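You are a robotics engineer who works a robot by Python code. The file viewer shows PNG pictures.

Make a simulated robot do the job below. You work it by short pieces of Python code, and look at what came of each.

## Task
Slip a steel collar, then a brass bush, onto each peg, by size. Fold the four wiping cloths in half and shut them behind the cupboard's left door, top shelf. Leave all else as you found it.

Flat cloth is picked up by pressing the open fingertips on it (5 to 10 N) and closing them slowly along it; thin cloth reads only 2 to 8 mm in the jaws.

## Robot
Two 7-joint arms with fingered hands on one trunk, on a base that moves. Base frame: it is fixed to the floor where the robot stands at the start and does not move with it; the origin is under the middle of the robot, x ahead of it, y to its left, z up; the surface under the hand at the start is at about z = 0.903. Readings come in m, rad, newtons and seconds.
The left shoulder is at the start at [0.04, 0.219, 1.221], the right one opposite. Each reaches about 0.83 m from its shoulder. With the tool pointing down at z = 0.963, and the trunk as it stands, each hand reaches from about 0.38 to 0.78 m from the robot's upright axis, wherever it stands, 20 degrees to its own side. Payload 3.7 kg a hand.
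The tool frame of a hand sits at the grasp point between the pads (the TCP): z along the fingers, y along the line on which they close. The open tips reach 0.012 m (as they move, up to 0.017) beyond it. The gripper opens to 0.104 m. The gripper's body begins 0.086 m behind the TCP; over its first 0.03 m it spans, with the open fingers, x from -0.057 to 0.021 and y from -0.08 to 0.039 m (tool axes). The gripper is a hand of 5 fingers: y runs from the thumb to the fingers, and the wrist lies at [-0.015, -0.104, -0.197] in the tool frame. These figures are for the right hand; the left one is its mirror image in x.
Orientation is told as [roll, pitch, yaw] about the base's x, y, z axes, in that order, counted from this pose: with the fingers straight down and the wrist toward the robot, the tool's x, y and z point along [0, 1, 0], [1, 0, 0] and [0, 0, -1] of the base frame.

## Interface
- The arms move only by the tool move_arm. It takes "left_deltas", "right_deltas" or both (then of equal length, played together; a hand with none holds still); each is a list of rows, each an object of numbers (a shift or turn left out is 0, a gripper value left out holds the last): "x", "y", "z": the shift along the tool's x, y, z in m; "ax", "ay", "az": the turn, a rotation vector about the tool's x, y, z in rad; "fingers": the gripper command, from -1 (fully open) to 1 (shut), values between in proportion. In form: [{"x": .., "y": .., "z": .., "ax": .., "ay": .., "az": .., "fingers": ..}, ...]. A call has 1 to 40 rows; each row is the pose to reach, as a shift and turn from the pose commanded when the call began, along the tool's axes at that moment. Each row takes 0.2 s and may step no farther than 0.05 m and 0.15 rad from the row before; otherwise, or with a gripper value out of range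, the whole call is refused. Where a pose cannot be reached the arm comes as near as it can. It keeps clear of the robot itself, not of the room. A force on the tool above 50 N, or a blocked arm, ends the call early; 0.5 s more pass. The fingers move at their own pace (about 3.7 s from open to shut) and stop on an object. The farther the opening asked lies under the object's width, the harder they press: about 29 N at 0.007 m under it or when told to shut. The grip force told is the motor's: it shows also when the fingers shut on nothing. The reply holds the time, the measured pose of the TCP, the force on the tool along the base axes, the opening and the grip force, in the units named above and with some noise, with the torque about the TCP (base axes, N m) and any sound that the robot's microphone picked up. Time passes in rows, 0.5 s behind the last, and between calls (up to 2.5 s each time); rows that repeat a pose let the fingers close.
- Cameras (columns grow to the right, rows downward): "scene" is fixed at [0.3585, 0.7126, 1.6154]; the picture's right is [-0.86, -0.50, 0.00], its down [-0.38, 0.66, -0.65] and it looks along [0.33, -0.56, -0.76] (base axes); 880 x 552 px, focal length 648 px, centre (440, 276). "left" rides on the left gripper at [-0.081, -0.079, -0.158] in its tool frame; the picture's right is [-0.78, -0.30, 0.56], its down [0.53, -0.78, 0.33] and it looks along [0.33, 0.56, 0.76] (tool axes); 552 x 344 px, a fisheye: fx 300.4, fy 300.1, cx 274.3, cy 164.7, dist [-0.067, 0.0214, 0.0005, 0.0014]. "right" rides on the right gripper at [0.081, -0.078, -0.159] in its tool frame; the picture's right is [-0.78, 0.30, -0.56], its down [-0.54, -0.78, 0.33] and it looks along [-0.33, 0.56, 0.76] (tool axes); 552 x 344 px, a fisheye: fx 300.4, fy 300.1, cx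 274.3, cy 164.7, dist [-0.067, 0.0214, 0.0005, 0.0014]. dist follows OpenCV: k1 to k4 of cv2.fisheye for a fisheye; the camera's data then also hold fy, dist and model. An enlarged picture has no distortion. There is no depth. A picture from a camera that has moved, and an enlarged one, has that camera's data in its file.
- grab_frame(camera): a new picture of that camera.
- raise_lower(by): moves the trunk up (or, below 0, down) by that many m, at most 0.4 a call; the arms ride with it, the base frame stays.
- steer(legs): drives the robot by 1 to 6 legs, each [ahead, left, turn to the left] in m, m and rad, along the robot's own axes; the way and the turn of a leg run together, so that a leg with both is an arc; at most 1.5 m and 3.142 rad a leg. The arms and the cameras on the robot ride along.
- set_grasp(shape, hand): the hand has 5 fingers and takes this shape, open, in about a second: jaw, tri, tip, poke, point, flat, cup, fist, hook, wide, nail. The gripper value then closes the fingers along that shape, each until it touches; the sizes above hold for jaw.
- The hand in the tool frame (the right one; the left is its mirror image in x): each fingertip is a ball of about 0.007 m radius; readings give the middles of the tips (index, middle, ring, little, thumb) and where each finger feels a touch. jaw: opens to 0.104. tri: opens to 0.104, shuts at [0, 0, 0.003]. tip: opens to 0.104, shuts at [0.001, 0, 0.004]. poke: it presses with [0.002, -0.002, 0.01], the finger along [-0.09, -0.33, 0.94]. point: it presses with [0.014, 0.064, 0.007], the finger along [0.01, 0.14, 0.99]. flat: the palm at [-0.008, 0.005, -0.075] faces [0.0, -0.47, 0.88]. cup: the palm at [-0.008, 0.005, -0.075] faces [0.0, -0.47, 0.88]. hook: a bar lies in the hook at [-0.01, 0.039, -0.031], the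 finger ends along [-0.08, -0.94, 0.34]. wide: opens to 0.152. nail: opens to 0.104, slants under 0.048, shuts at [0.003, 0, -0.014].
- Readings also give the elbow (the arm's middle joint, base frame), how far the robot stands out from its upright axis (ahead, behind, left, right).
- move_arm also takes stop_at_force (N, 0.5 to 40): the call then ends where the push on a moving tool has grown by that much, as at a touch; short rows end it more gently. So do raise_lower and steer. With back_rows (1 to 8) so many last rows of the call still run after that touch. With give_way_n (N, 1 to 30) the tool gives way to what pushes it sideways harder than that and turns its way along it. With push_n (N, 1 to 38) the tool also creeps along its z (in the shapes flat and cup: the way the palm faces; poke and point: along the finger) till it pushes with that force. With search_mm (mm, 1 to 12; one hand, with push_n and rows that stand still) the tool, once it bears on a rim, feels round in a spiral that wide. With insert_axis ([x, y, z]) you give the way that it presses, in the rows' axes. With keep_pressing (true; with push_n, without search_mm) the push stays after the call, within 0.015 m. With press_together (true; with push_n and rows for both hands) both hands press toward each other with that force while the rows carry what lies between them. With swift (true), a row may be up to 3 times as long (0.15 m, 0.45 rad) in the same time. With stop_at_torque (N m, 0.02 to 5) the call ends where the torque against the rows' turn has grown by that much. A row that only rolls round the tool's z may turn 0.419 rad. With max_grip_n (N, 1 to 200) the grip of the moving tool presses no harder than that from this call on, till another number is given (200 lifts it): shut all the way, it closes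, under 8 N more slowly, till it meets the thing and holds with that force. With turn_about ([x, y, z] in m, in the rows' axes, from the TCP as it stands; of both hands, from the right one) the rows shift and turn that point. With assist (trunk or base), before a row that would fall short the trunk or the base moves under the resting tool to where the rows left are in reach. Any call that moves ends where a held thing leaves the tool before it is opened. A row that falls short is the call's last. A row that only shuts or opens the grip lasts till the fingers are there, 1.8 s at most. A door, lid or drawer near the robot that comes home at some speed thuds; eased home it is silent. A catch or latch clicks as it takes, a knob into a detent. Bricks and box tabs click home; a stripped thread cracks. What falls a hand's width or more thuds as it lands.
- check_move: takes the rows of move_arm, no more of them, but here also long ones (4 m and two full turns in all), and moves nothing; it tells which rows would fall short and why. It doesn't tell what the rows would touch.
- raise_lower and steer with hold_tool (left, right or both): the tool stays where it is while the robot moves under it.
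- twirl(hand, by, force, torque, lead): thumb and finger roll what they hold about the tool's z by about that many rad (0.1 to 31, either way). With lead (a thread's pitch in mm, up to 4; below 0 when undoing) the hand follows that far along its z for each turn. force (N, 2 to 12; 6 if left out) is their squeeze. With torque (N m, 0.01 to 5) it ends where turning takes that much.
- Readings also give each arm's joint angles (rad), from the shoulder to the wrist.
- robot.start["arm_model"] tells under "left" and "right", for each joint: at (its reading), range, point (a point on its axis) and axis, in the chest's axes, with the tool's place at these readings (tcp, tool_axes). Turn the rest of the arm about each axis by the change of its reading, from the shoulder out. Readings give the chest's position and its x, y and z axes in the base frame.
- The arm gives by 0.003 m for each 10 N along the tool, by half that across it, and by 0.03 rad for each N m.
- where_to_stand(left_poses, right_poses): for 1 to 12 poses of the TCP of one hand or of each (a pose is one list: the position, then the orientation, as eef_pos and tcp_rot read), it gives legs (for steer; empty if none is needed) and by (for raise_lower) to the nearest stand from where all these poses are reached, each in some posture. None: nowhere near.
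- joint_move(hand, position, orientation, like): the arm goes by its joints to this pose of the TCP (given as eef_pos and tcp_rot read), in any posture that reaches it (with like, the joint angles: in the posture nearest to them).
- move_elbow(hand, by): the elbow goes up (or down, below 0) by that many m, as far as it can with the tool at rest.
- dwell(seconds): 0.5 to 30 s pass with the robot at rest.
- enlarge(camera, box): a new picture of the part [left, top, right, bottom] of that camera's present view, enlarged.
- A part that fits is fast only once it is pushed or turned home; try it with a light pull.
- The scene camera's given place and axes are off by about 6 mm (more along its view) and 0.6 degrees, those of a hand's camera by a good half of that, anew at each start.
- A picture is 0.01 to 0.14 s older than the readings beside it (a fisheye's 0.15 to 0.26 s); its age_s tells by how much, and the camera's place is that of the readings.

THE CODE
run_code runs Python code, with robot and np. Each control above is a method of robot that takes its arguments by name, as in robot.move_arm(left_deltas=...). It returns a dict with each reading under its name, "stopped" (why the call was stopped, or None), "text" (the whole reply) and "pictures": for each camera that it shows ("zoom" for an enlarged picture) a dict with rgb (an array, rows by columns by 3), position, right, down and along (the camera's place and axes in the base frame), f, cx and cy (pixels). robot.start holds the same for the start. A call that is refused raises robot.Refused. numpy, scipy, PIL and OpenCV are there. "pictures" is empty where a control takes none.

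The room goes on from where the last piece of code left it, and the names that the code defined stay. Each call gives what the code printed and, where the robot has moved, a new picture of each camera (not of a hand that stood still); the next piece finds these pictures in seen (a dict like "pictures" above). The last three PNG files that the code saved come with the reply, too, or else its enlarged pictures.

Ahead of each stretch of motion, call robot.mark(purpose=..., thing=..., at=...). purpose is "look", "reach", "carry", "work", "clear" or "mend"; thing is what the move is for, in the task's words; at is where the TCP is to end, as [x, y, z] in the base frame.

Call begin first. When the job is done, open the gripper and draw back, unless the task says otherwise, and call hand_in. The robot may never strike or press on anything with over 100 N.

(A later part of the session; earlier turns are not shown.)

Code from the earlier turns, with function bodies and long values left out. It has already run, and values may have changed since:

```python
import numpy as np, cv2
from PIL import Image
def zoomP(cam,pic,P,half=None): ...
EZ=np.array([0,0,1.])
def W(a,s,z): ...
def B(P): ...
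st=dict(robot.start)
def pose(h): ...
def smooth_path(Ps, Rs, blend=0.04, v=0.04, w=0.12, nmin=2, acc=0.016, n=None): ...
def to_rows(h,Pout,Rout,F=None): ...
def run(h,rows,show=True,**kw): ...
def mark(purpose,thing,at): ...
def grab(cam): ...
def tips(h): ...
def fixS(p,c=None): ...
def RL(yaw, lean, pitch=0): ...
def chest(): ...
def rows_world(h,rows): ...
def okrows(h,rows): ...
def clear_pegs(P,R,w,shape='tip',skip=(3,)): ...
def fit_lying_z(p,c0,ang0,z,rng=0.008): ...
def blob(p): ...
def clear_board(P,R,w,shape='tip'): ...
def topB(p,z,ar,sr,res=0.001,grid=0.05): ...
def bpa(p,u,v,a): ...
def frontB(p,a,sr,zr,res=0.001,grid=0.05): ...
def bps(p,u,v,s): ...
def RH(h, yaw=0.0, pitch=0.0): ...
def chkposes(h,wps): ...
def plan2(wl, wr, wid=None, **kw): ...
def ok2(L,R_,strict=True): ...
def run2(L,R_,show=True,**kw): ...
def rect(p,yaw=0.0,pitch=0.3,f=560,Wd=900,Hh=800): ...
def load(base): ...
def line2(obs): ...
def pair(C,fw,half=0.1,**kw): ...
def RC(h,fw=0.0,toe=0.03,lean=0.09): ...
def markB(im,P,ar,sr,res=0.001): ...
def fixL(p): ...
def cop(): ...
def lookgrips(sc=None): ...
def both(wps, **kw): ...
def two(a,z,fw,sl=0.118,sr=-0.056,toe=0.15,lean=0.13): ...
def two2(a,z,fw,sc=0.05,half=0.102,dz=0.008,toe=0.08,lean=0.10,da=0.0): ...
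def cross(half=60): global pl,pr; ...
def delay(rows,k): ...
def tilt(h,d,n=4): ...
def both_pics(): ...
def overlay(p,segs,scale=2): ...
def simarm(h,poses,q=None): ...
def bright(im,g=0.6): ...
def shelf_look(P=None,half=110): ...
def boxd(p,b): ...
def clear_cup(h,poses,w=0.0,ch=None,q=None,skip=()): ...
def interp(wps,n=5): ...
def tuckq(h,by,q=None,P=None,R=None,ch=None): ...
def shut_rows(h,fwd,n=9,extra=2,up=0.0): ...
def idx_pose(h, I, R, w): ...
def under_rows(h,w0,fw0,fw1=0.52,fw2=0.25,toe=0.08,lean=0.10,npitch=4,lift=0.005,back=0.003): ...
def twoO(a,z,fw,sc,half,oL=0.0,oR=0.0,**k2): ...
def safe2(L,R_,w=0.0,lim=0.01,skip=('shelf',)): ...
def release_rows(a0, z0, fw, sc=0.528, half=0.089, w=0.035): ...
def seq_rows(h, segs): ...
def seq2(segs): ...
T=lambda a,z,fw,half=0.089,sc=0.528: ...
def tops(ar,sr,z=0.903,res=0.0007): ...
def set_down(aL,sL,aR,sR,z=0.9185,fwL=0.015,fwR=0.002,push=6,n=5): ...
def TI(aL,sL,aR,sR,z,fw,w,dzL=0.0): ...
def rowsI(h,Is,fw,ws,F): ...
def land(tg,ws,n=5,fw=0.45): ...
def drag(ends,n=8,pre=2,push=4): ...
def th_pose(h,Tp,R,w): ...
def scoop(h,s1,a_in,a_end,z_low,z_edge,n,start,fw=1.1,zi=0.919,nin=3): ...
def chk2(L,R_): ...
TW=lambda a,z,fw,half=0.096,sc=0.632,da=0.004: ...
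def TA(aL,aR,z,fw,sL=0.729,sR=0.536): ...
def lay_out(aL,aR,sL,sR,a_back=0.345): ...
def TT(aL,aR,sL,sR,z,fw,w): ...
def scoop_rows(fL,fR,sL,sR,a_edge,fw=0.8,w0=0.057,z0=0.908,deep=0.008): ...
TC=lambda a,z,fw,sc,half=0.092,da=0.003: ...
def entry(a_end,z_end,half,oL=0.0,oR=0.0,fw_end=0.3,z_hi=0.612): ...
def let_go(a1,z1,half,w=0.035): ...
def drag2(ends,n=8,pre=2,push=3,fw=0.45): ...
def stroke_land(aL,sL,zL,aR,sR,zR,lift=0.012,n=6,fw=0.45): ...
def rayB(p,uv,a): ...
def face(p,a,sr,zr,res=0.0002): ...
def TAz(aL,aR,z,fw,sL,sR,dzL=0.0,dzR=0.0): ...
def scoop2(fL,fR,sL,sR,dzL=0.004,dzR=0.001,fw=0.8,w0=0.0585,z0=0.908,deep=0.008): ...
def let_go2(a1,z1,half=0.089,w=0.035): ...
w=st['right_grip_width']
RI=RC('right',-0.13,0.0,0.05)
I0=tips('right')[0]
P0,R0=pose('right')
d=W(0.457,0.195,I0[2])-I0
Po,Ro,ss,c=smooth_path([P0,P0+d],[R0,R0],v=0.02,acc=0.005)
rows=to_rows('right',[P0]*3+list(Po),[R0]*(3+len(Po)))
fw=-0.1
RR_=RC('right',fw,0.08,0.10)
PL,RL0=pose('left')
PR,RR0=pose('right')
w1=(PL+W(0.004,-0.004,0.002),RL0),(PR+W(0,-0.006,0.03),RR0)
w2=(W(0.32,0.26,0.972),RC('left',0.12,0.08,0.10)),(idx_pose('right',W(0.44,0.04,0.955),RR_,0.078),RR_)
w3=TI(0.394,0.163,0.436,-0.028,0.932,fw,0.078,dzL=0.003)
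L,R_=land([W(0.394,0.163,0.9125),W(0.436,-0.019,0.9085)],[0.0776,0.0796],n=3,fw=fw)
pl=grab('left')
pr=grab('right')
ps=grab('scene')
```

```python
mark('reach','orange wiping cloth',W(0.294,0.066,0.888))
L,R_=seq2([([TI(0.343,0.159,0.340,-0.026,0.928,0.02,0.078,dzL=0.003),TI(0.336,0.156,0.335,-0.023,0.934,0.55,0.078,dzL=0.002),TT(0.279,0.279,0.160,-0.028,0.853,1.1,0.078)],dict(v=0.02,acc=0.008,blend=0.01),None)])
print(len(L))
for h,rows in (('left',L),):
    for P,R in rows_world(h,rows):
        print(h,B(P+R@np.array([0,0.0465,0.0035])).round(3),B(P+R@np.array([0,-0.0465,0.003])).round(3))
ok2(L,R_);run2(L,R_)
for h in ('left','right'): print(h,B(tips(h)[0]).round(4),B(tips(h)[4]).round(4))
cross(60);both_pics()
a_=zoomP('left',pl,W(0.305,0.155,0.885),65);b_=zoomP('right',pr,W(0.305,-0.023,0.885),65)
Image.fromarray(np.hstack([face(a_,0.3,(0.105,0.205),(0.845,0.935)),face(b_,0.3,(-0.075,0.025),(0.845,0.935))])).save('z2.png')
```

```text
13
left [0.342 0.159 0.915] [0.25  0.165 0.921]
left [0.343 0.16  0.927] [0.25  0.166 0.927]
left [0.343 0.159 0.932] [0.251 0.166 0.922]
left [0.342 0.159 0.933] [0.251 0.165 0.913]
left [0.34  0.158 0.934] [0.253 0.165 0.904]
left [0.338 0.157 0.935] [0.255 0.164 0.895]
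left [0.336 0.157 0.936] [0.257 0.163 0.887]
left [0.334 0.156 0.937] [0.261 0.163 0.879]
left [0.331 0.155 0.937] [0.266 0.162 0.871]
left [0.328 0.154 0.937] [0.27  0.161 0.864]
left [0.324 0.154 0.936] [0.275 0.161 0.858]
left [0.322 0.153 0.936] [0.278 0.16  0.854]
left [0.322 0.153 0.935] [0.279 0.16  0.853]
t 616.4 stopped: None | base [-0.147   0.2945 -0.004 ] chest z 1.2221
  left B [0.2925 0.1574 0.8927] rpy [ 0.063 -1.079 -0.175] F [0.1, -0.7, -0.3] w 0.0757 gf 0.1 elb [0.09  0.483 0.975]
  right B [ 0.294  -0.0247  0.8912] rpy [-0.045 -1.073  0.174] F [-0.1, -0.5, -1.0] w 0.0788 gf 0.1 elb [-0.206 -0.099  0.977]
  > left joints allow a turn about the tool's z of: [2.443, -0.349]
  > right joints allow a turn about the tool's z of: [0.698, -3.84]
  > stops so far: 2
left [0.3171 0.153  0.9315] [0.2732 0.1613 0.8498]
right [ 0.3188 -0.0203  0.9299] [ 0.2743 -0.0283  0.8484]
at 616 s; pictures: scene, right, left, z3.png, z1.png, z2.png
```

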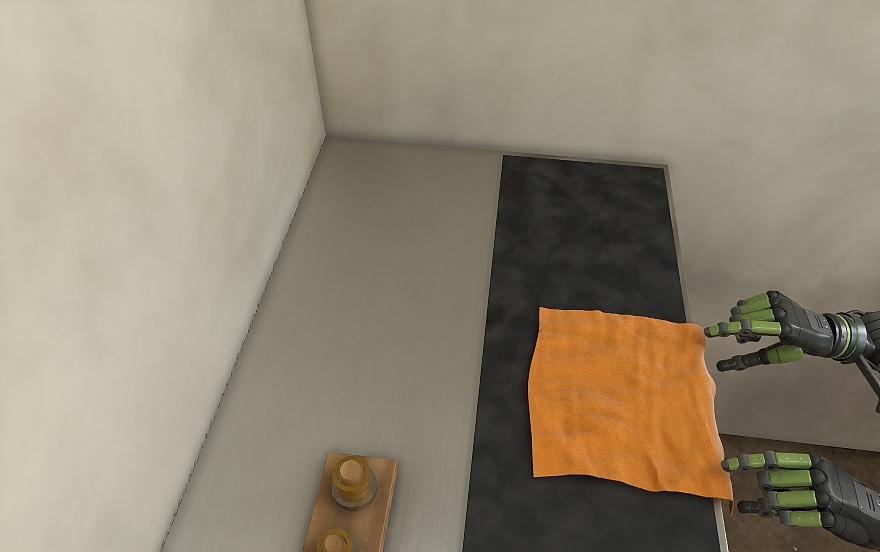

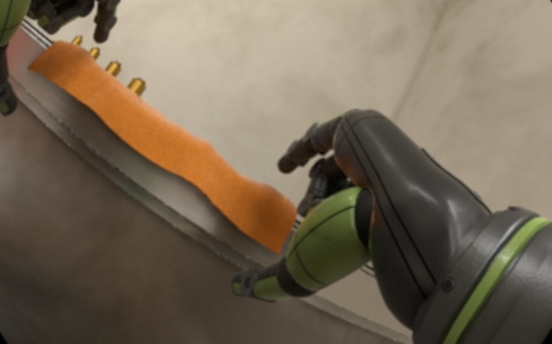

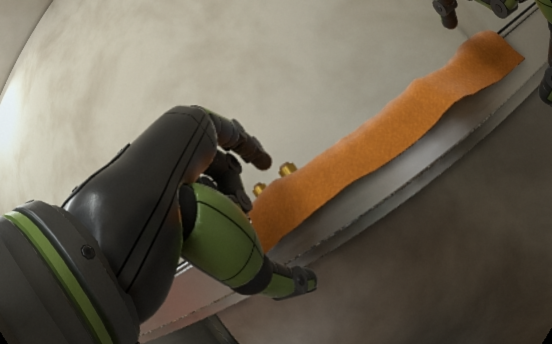

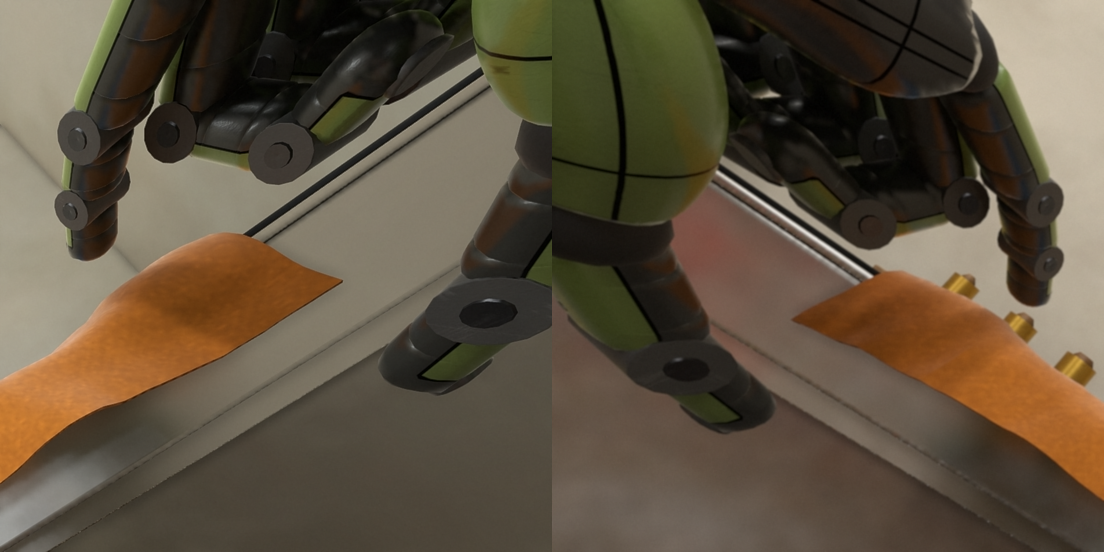

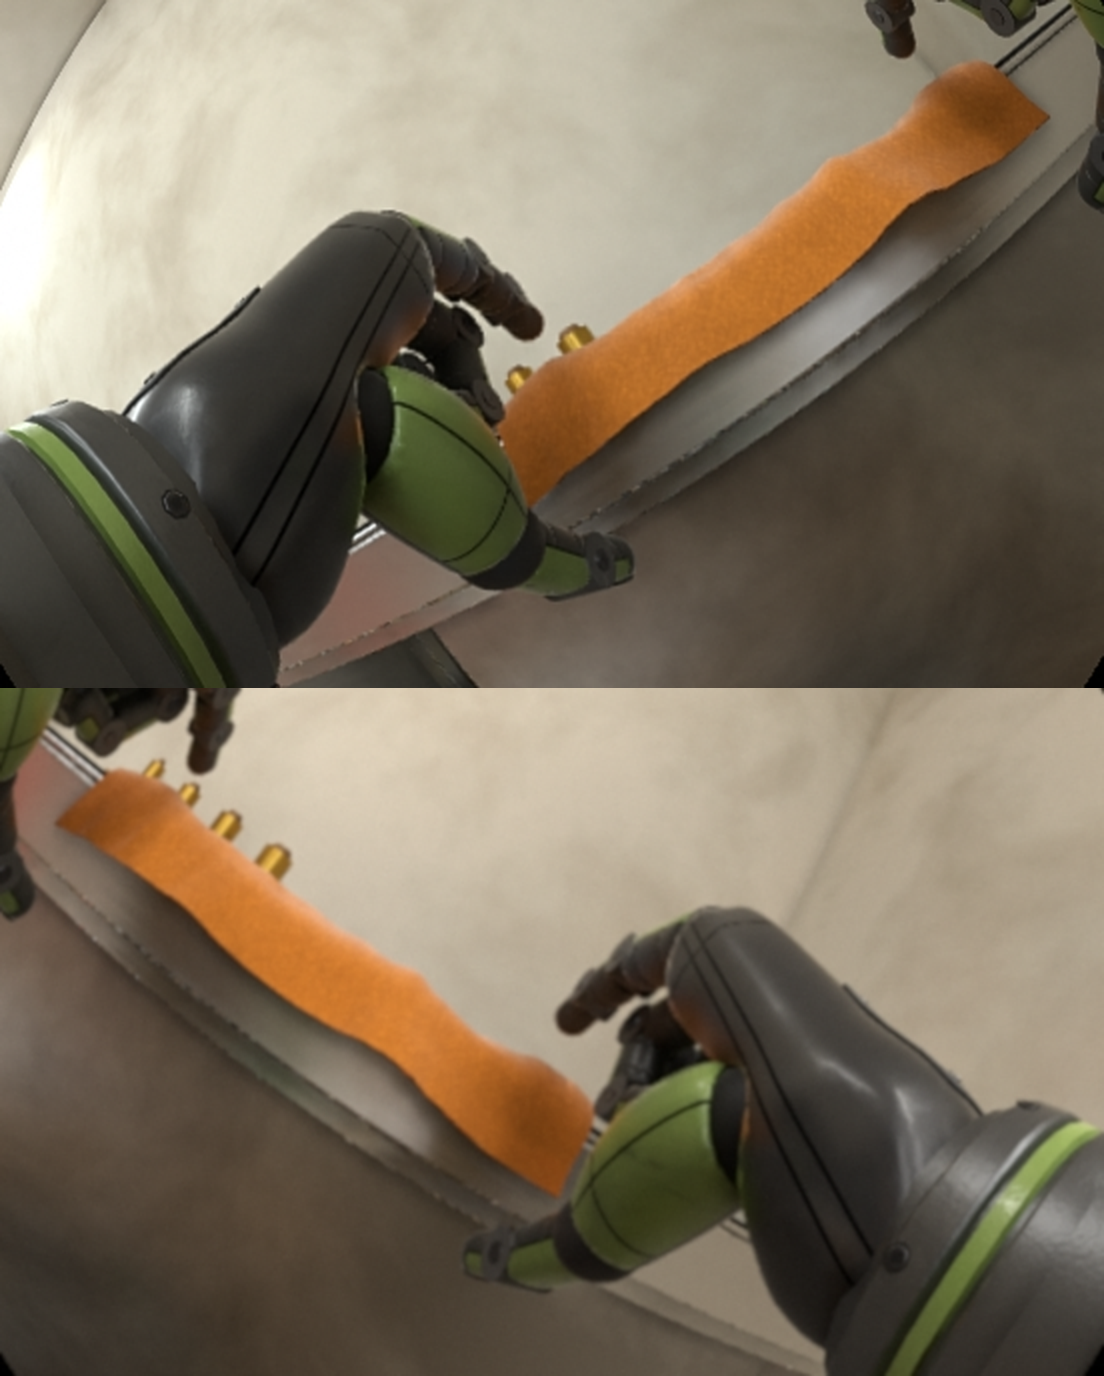

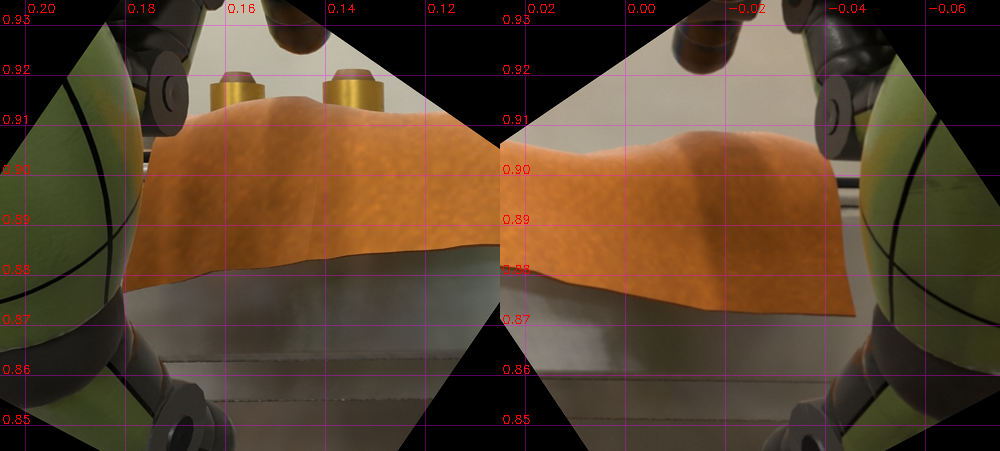

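```python
mark('reach','orange wiping cloth',W(0.302,0.068,0.913))
L=scoop('left',0.160,0.308,0.303,0.853,0.881,18,2,zi=0.923);R_=scoop('right',-0.024,0.310,0.301,0.849,0.872,18,2,zi=0.919)
ok2(L,R_);run2(L,R_,max_grip_n=12)
for h in ('left','right'): print(h,B(tips(h)[0]).round(4),B(tips(h)[4]).round(4))
cross(55);both_pics()
```

```text
t 620.5 stopped: None | base [-0.147   0.2945 -0.004 ] chest z 1.223
  left B [0.3036 0.1593 0.9169] rpy [ 0.051 -1.093 -0.163] F [0.2, -0.5, -0.2] w 0.0 gf 12.3 elb [0.071 0.493 0.961]
  right B [ 0.3018 -0.0244  0.9135] rpy [-0.052 -1.094  0.181] F [0.1, -0.4, -1.3] w 0.0 gf 11.9 elb [-0.203 -0.1    0.977]
  > left joints allow a turn about the tool's z of: [2.618, -0.349]
  > right joints allow a turn about the tool's z of: [0.698, -3.84]
  > stops so far: 2
left [0.3082 0.157  0.9175] [0.3029 0.1596 0.9062]
right [ 0.3068 -0.0213  0.9151] [ 0.3013 -0.025   0.9035]
at 621 s; pictures: scene, right, left, z3.png, z1.png
```

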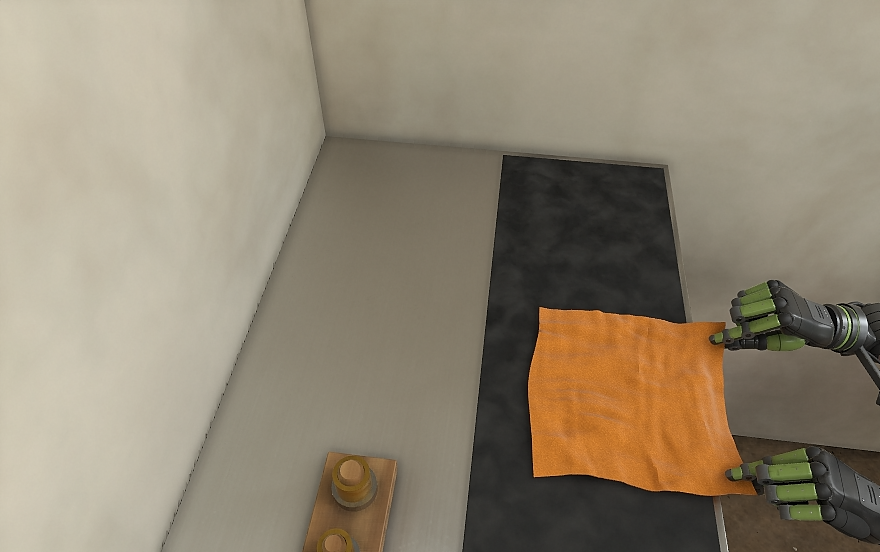

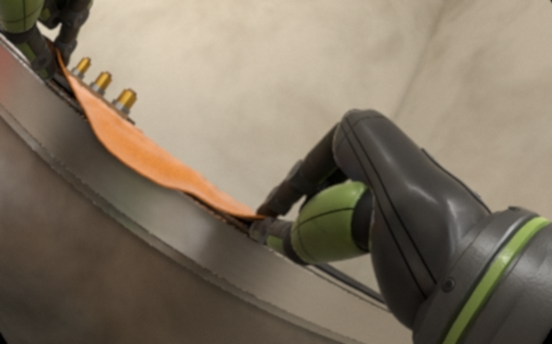

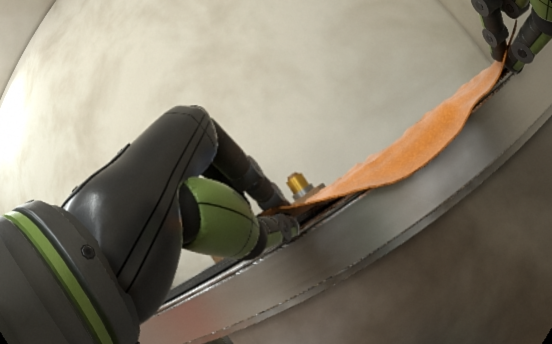

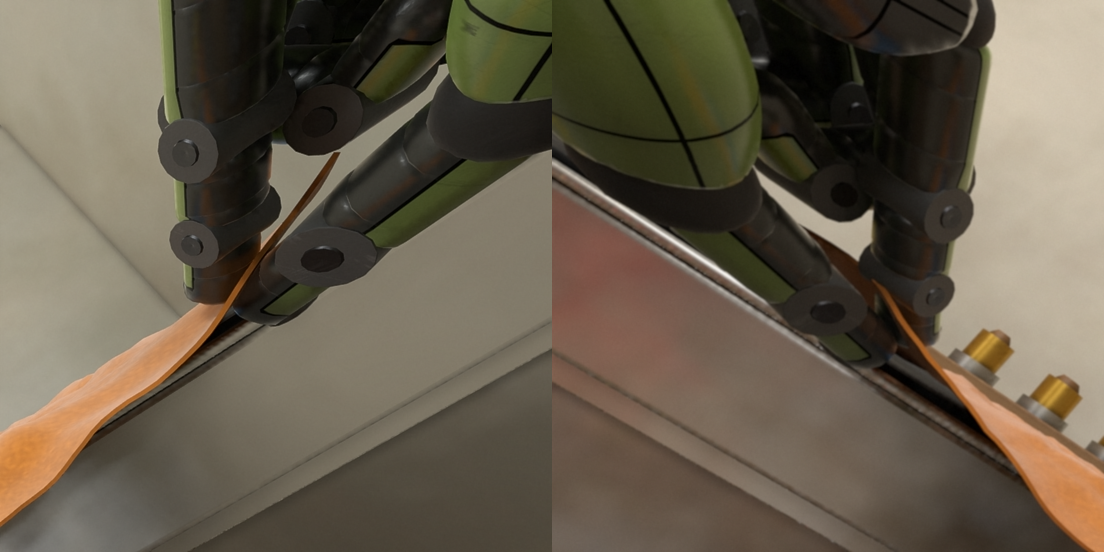

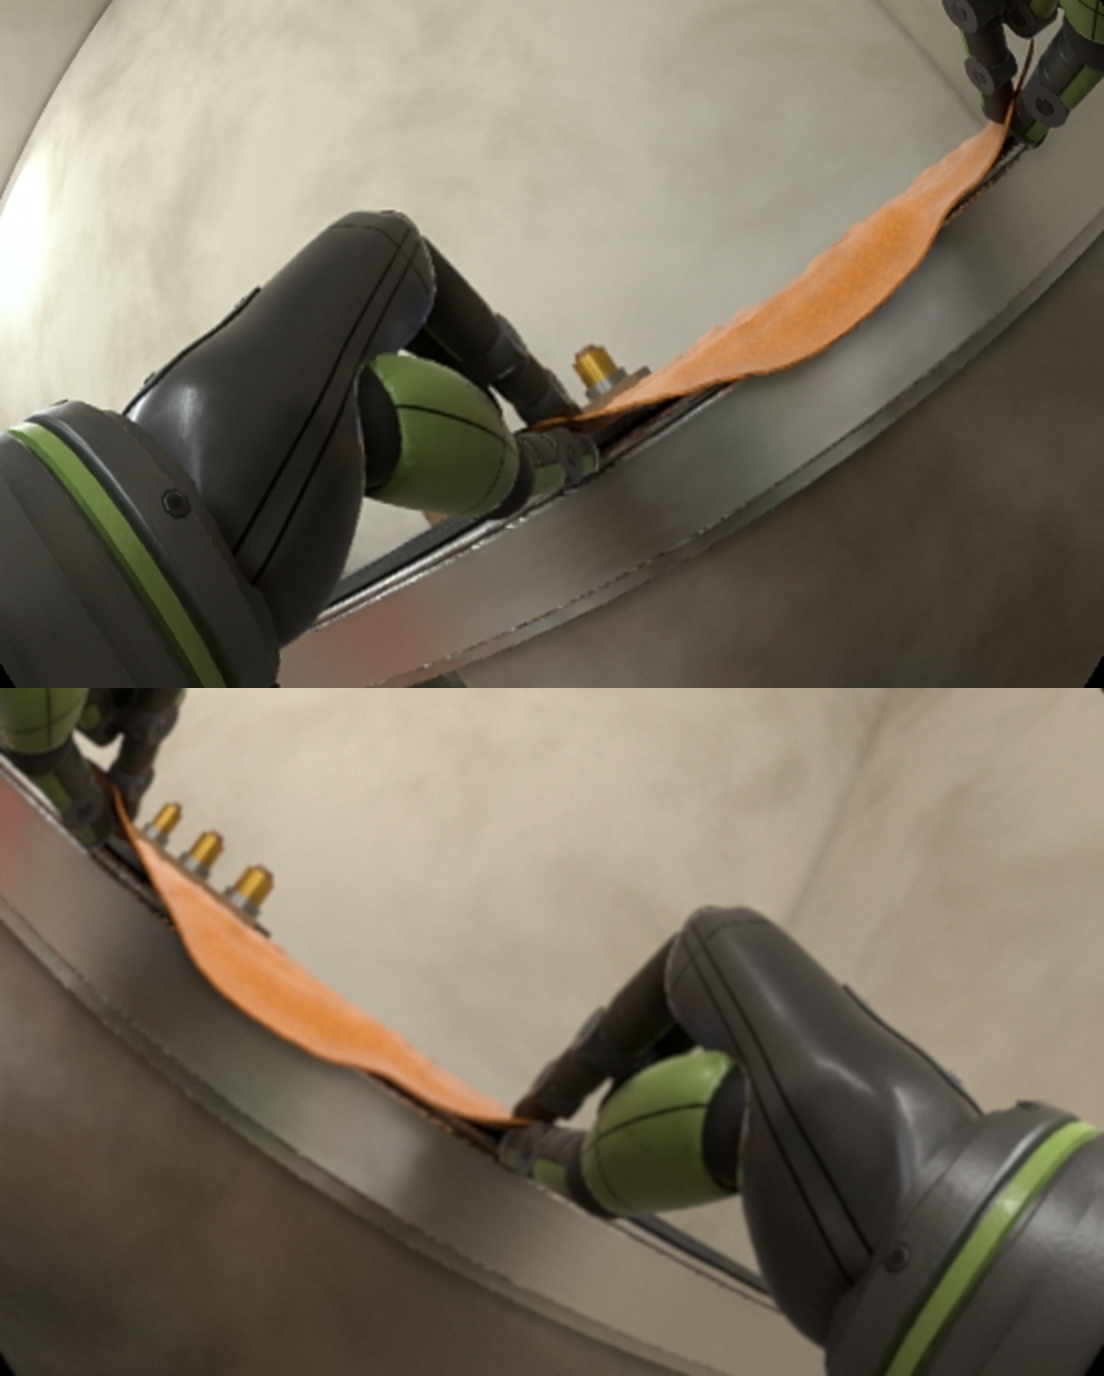

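```python
sL,sR=0.163,-0.029
mark('work','orange wiping cloth',W(0.252,0.067,1.027))
L,R_=seq2([([TA(0.293,0.291,0.948,0.6,sL-0.001,sR+0.001),TA(0.272,0.270,0.987,0.25,sL,sR),TA(0.253,0.252,1.027,0.08,sL,sR)],dict(v=0.016,acc=0.006,blend=0.02),None)])
print(len(L));ok2(L,R_);run2(L,R_)
cross(70);tops((0.22,0.58),(-0.12,0.26),z=0.904)
ps=grab('scene');Image.fromarray(topB(fixS(ps),0.904,(0.24,0.56),(-0.12,0.28),0.0005)).save('z1.png')
```

```text
13
t 623.9 stopped: None | base [-0.147   0.2945 -0.004 ] chest z 1.2223
  left B [0.254  0.1631 1.0271] rpy [-0.091 -0.081 -0.069] F [0.1, -0.5, -0.2] w 0.0 gf 12.2 elb [0.164 0.459 1.068]
  right B [ 0.2521 -0.0279  1.0268] rpy [ 0.094 -0.08   0.094] F [0.5, -0.2, -0.5] w 0.0 gf 12.4 elb [-0.081 -0.194  1.058]
  > left joints allow a turn about the tool's z of: [3.665, -1.571]
  > right joints allow a turn about the tool's z of: [2.094, -3.665]
  > stops so far: 2
at 624 s; pictures: scene, right, left, z3.png, z2.png, z1.png
```

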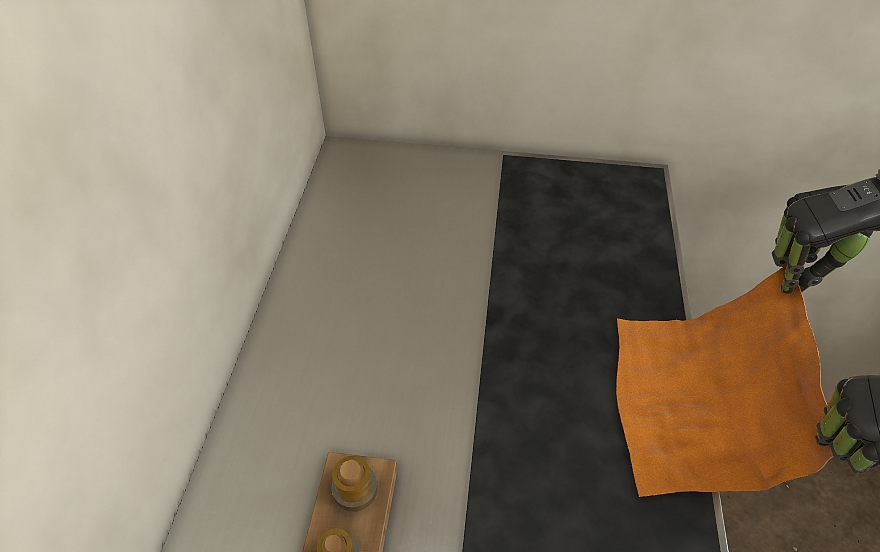

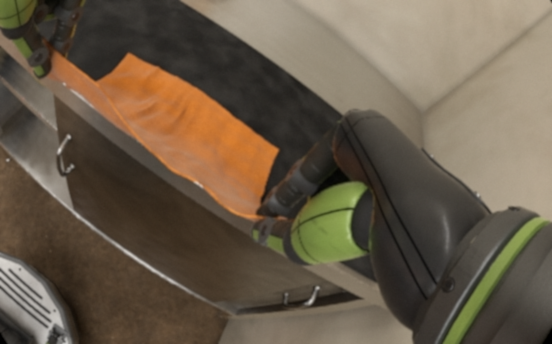

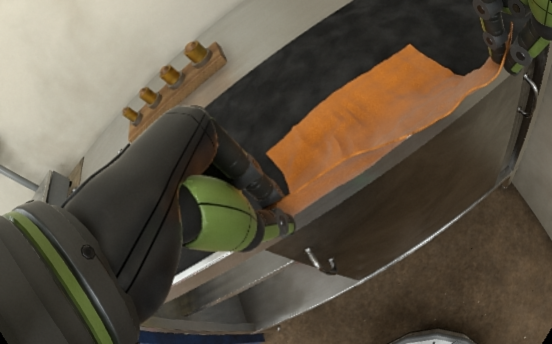

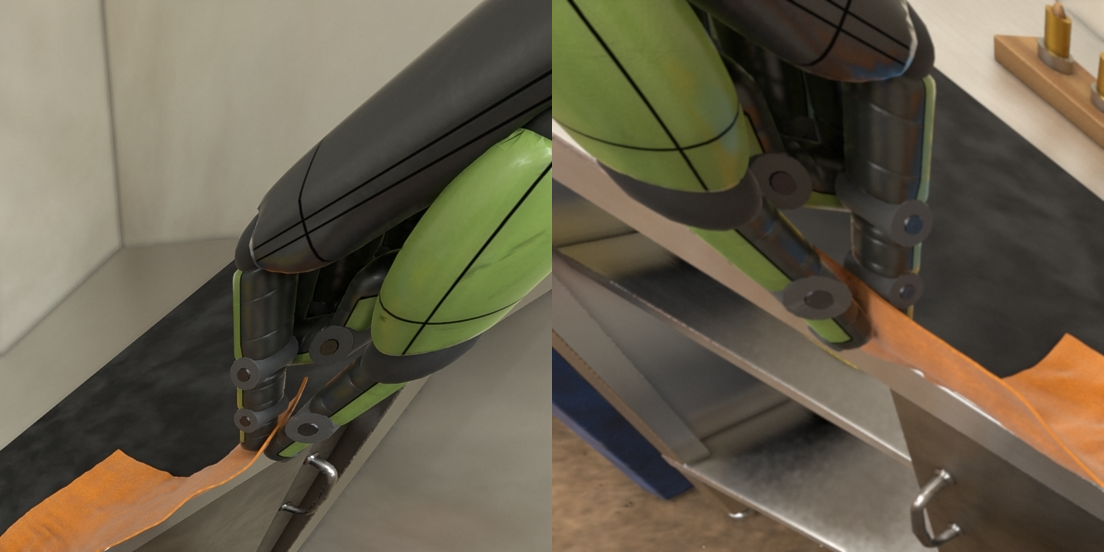

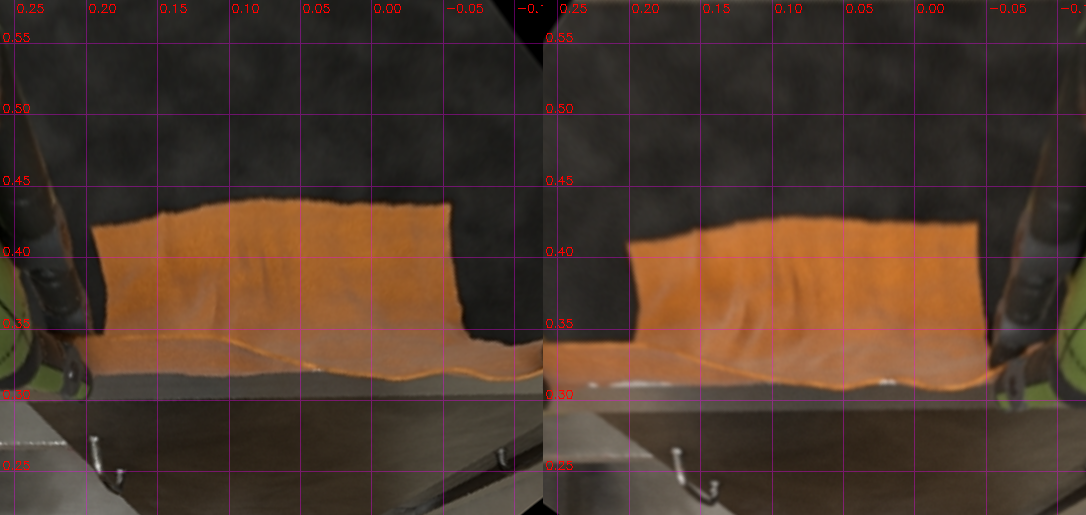

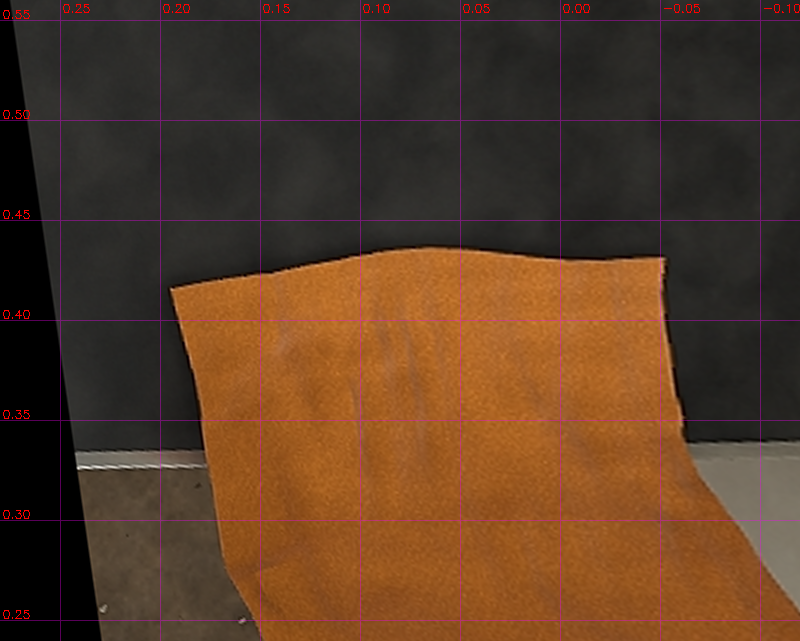

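```python
sL,sR=0.166,-0.026
mark('work','orange wiping cloth',W(0.386,0.07,0.926))
L,R_=seq2([([TAz(0.262,0.256,1.032,0.05,0.163,-0.029,0,0.013),TAz(0.305,0.303,1.026,-0.03,sL-0.001,sR-0.001,0,0.006),TA(0.350,0.349,0.997,-0.17,sL,sR),TA(0.376,0.375,0.96,-0.27,sL,sR),TA(0.388,0.386,0.926,-0.32,sL,sR)],dict(v=0.016,acc=0.006,blend=0.012),None)])
print(len(L));ok2(L,R_);run2(L,R_)
cross(80);both_pics();tops((0.22,0.58),(-0.12,0.26),z=0.906)
```

```text
16
t 627.9 stopped: None | base [-0.147   0.2945 -0.004 ] chest z 1.2231
  left B [0.3873 0.1655 0.9262] rpy [-0.131  0.323 -0.079] F [0.1, -0.4, 0.0] w 0.0 gf 11.6 elb [0.201 0.463 1.163]
  right B [ 0.387  -0.0269  0.9278] rpy [0.122 0.314 0.094] F [0.9, 0.2, 2.9] w 0.0 gf 12.2 elb [ 0.074 -0.127  1.061]
  > left joints allow a turn about the tool's z of: [1.396, -0.524]
  > right joints allow a turn about the tool's z of: [2.094, -1.222]
  > stops so far: 2
at 628 s; pictures: scene, right, left, z3.png, z1.png, z2.png
```

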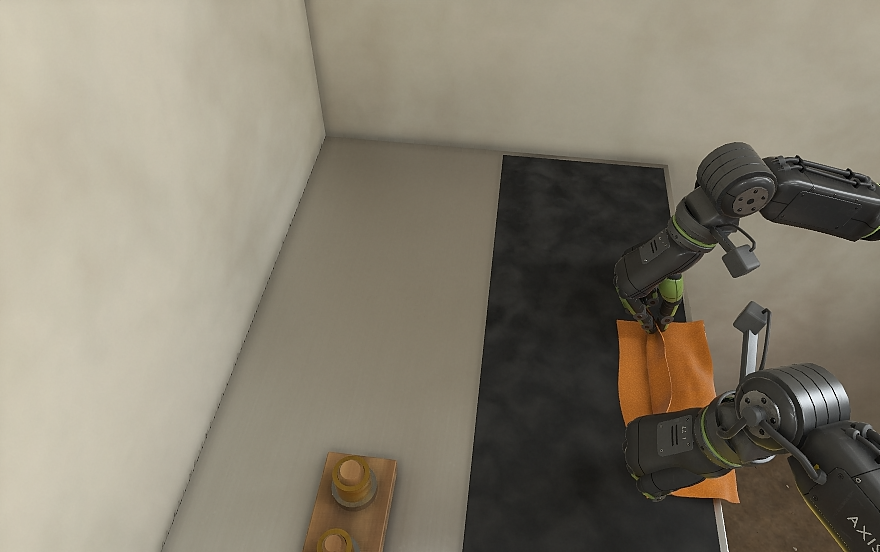

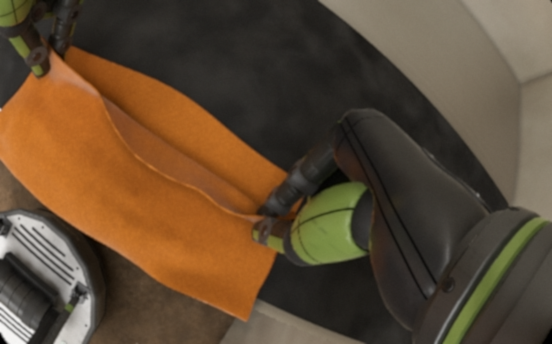

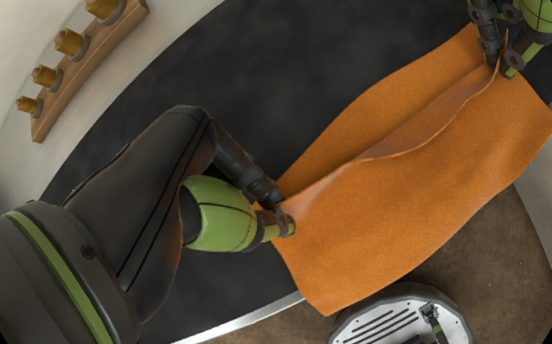

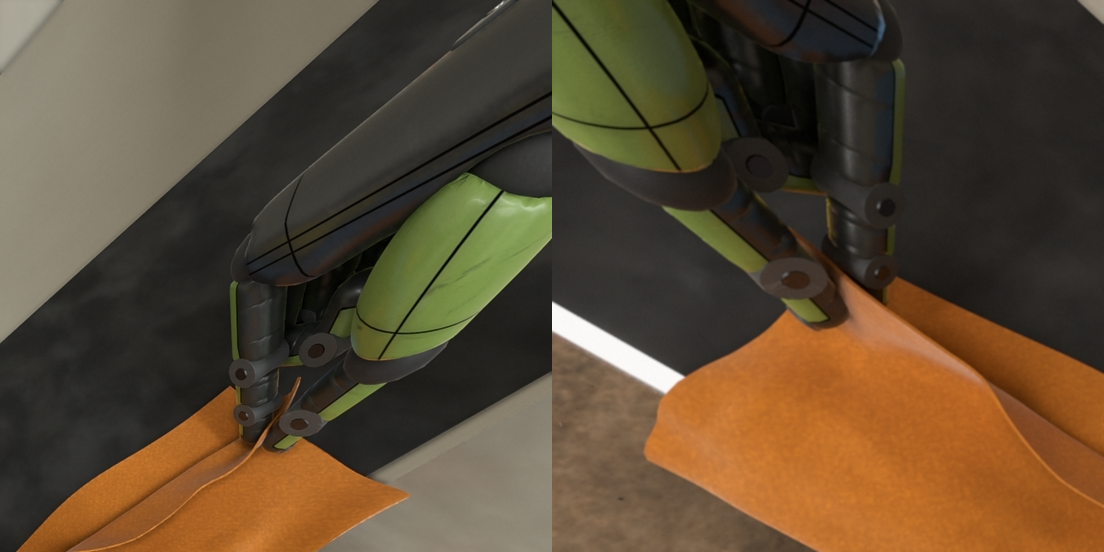

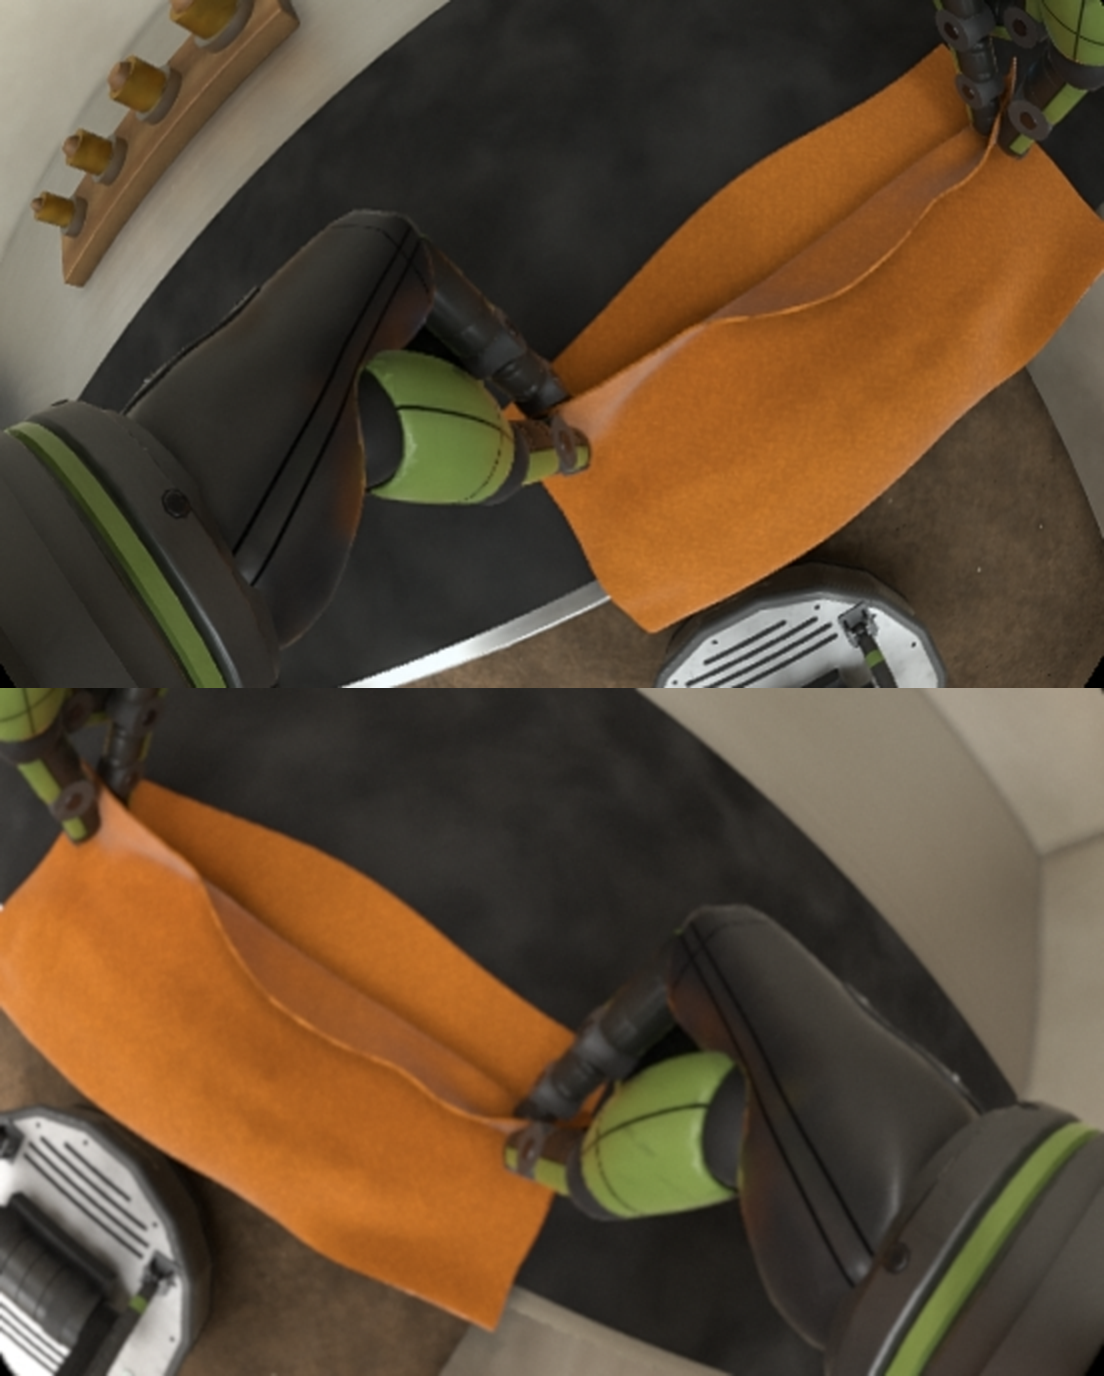

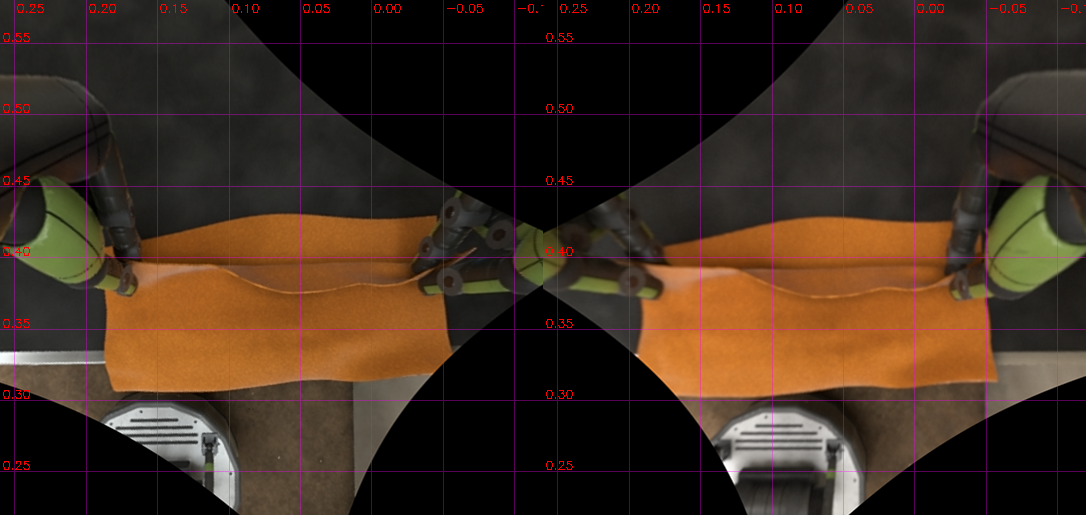

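```python
mark('work','orange wiping cloth',W(0.335,0.07,0.975))
L,R_=lay_out(0.440,0.451,sL-0.002,sR+0.002,a_back=0.335)
print(len(L));ok2(L,R_);run2(L,R_)
cross(80);both_pics();tops((0.22,0.58),(-0.12,0.26),z=0.907)
```

```text
19
t 632.9 stopped: None | base [-0.147   0.2945 -0.004 ] chest z 1.2215
  left B [0.3354 0.1643 0.9744] rpy [-0.068 -0.3   -0.07 ] F [0.2, -0.7, -0.2] w 0.0577 gf 0.0 elb [0.205 0.497 1.162]
  right B [ 0.334  -0.0241  0.9737] rpy [ 0.077 -0.298  0.09 ] F [0.0, 0.1, -0.3] w 0.0605 gf 0.1 elb [-0.076 -0.185  1.045]
  > left joints allow a turn about the tool's z of: [1.222, -1.396]
  > right joints allow a turn about the tool's z of: [1.92, -3.491]
  > stops so far: 2
at 633 s; pictures: scene, right, left, z3.png, z1.png, z2.png
```

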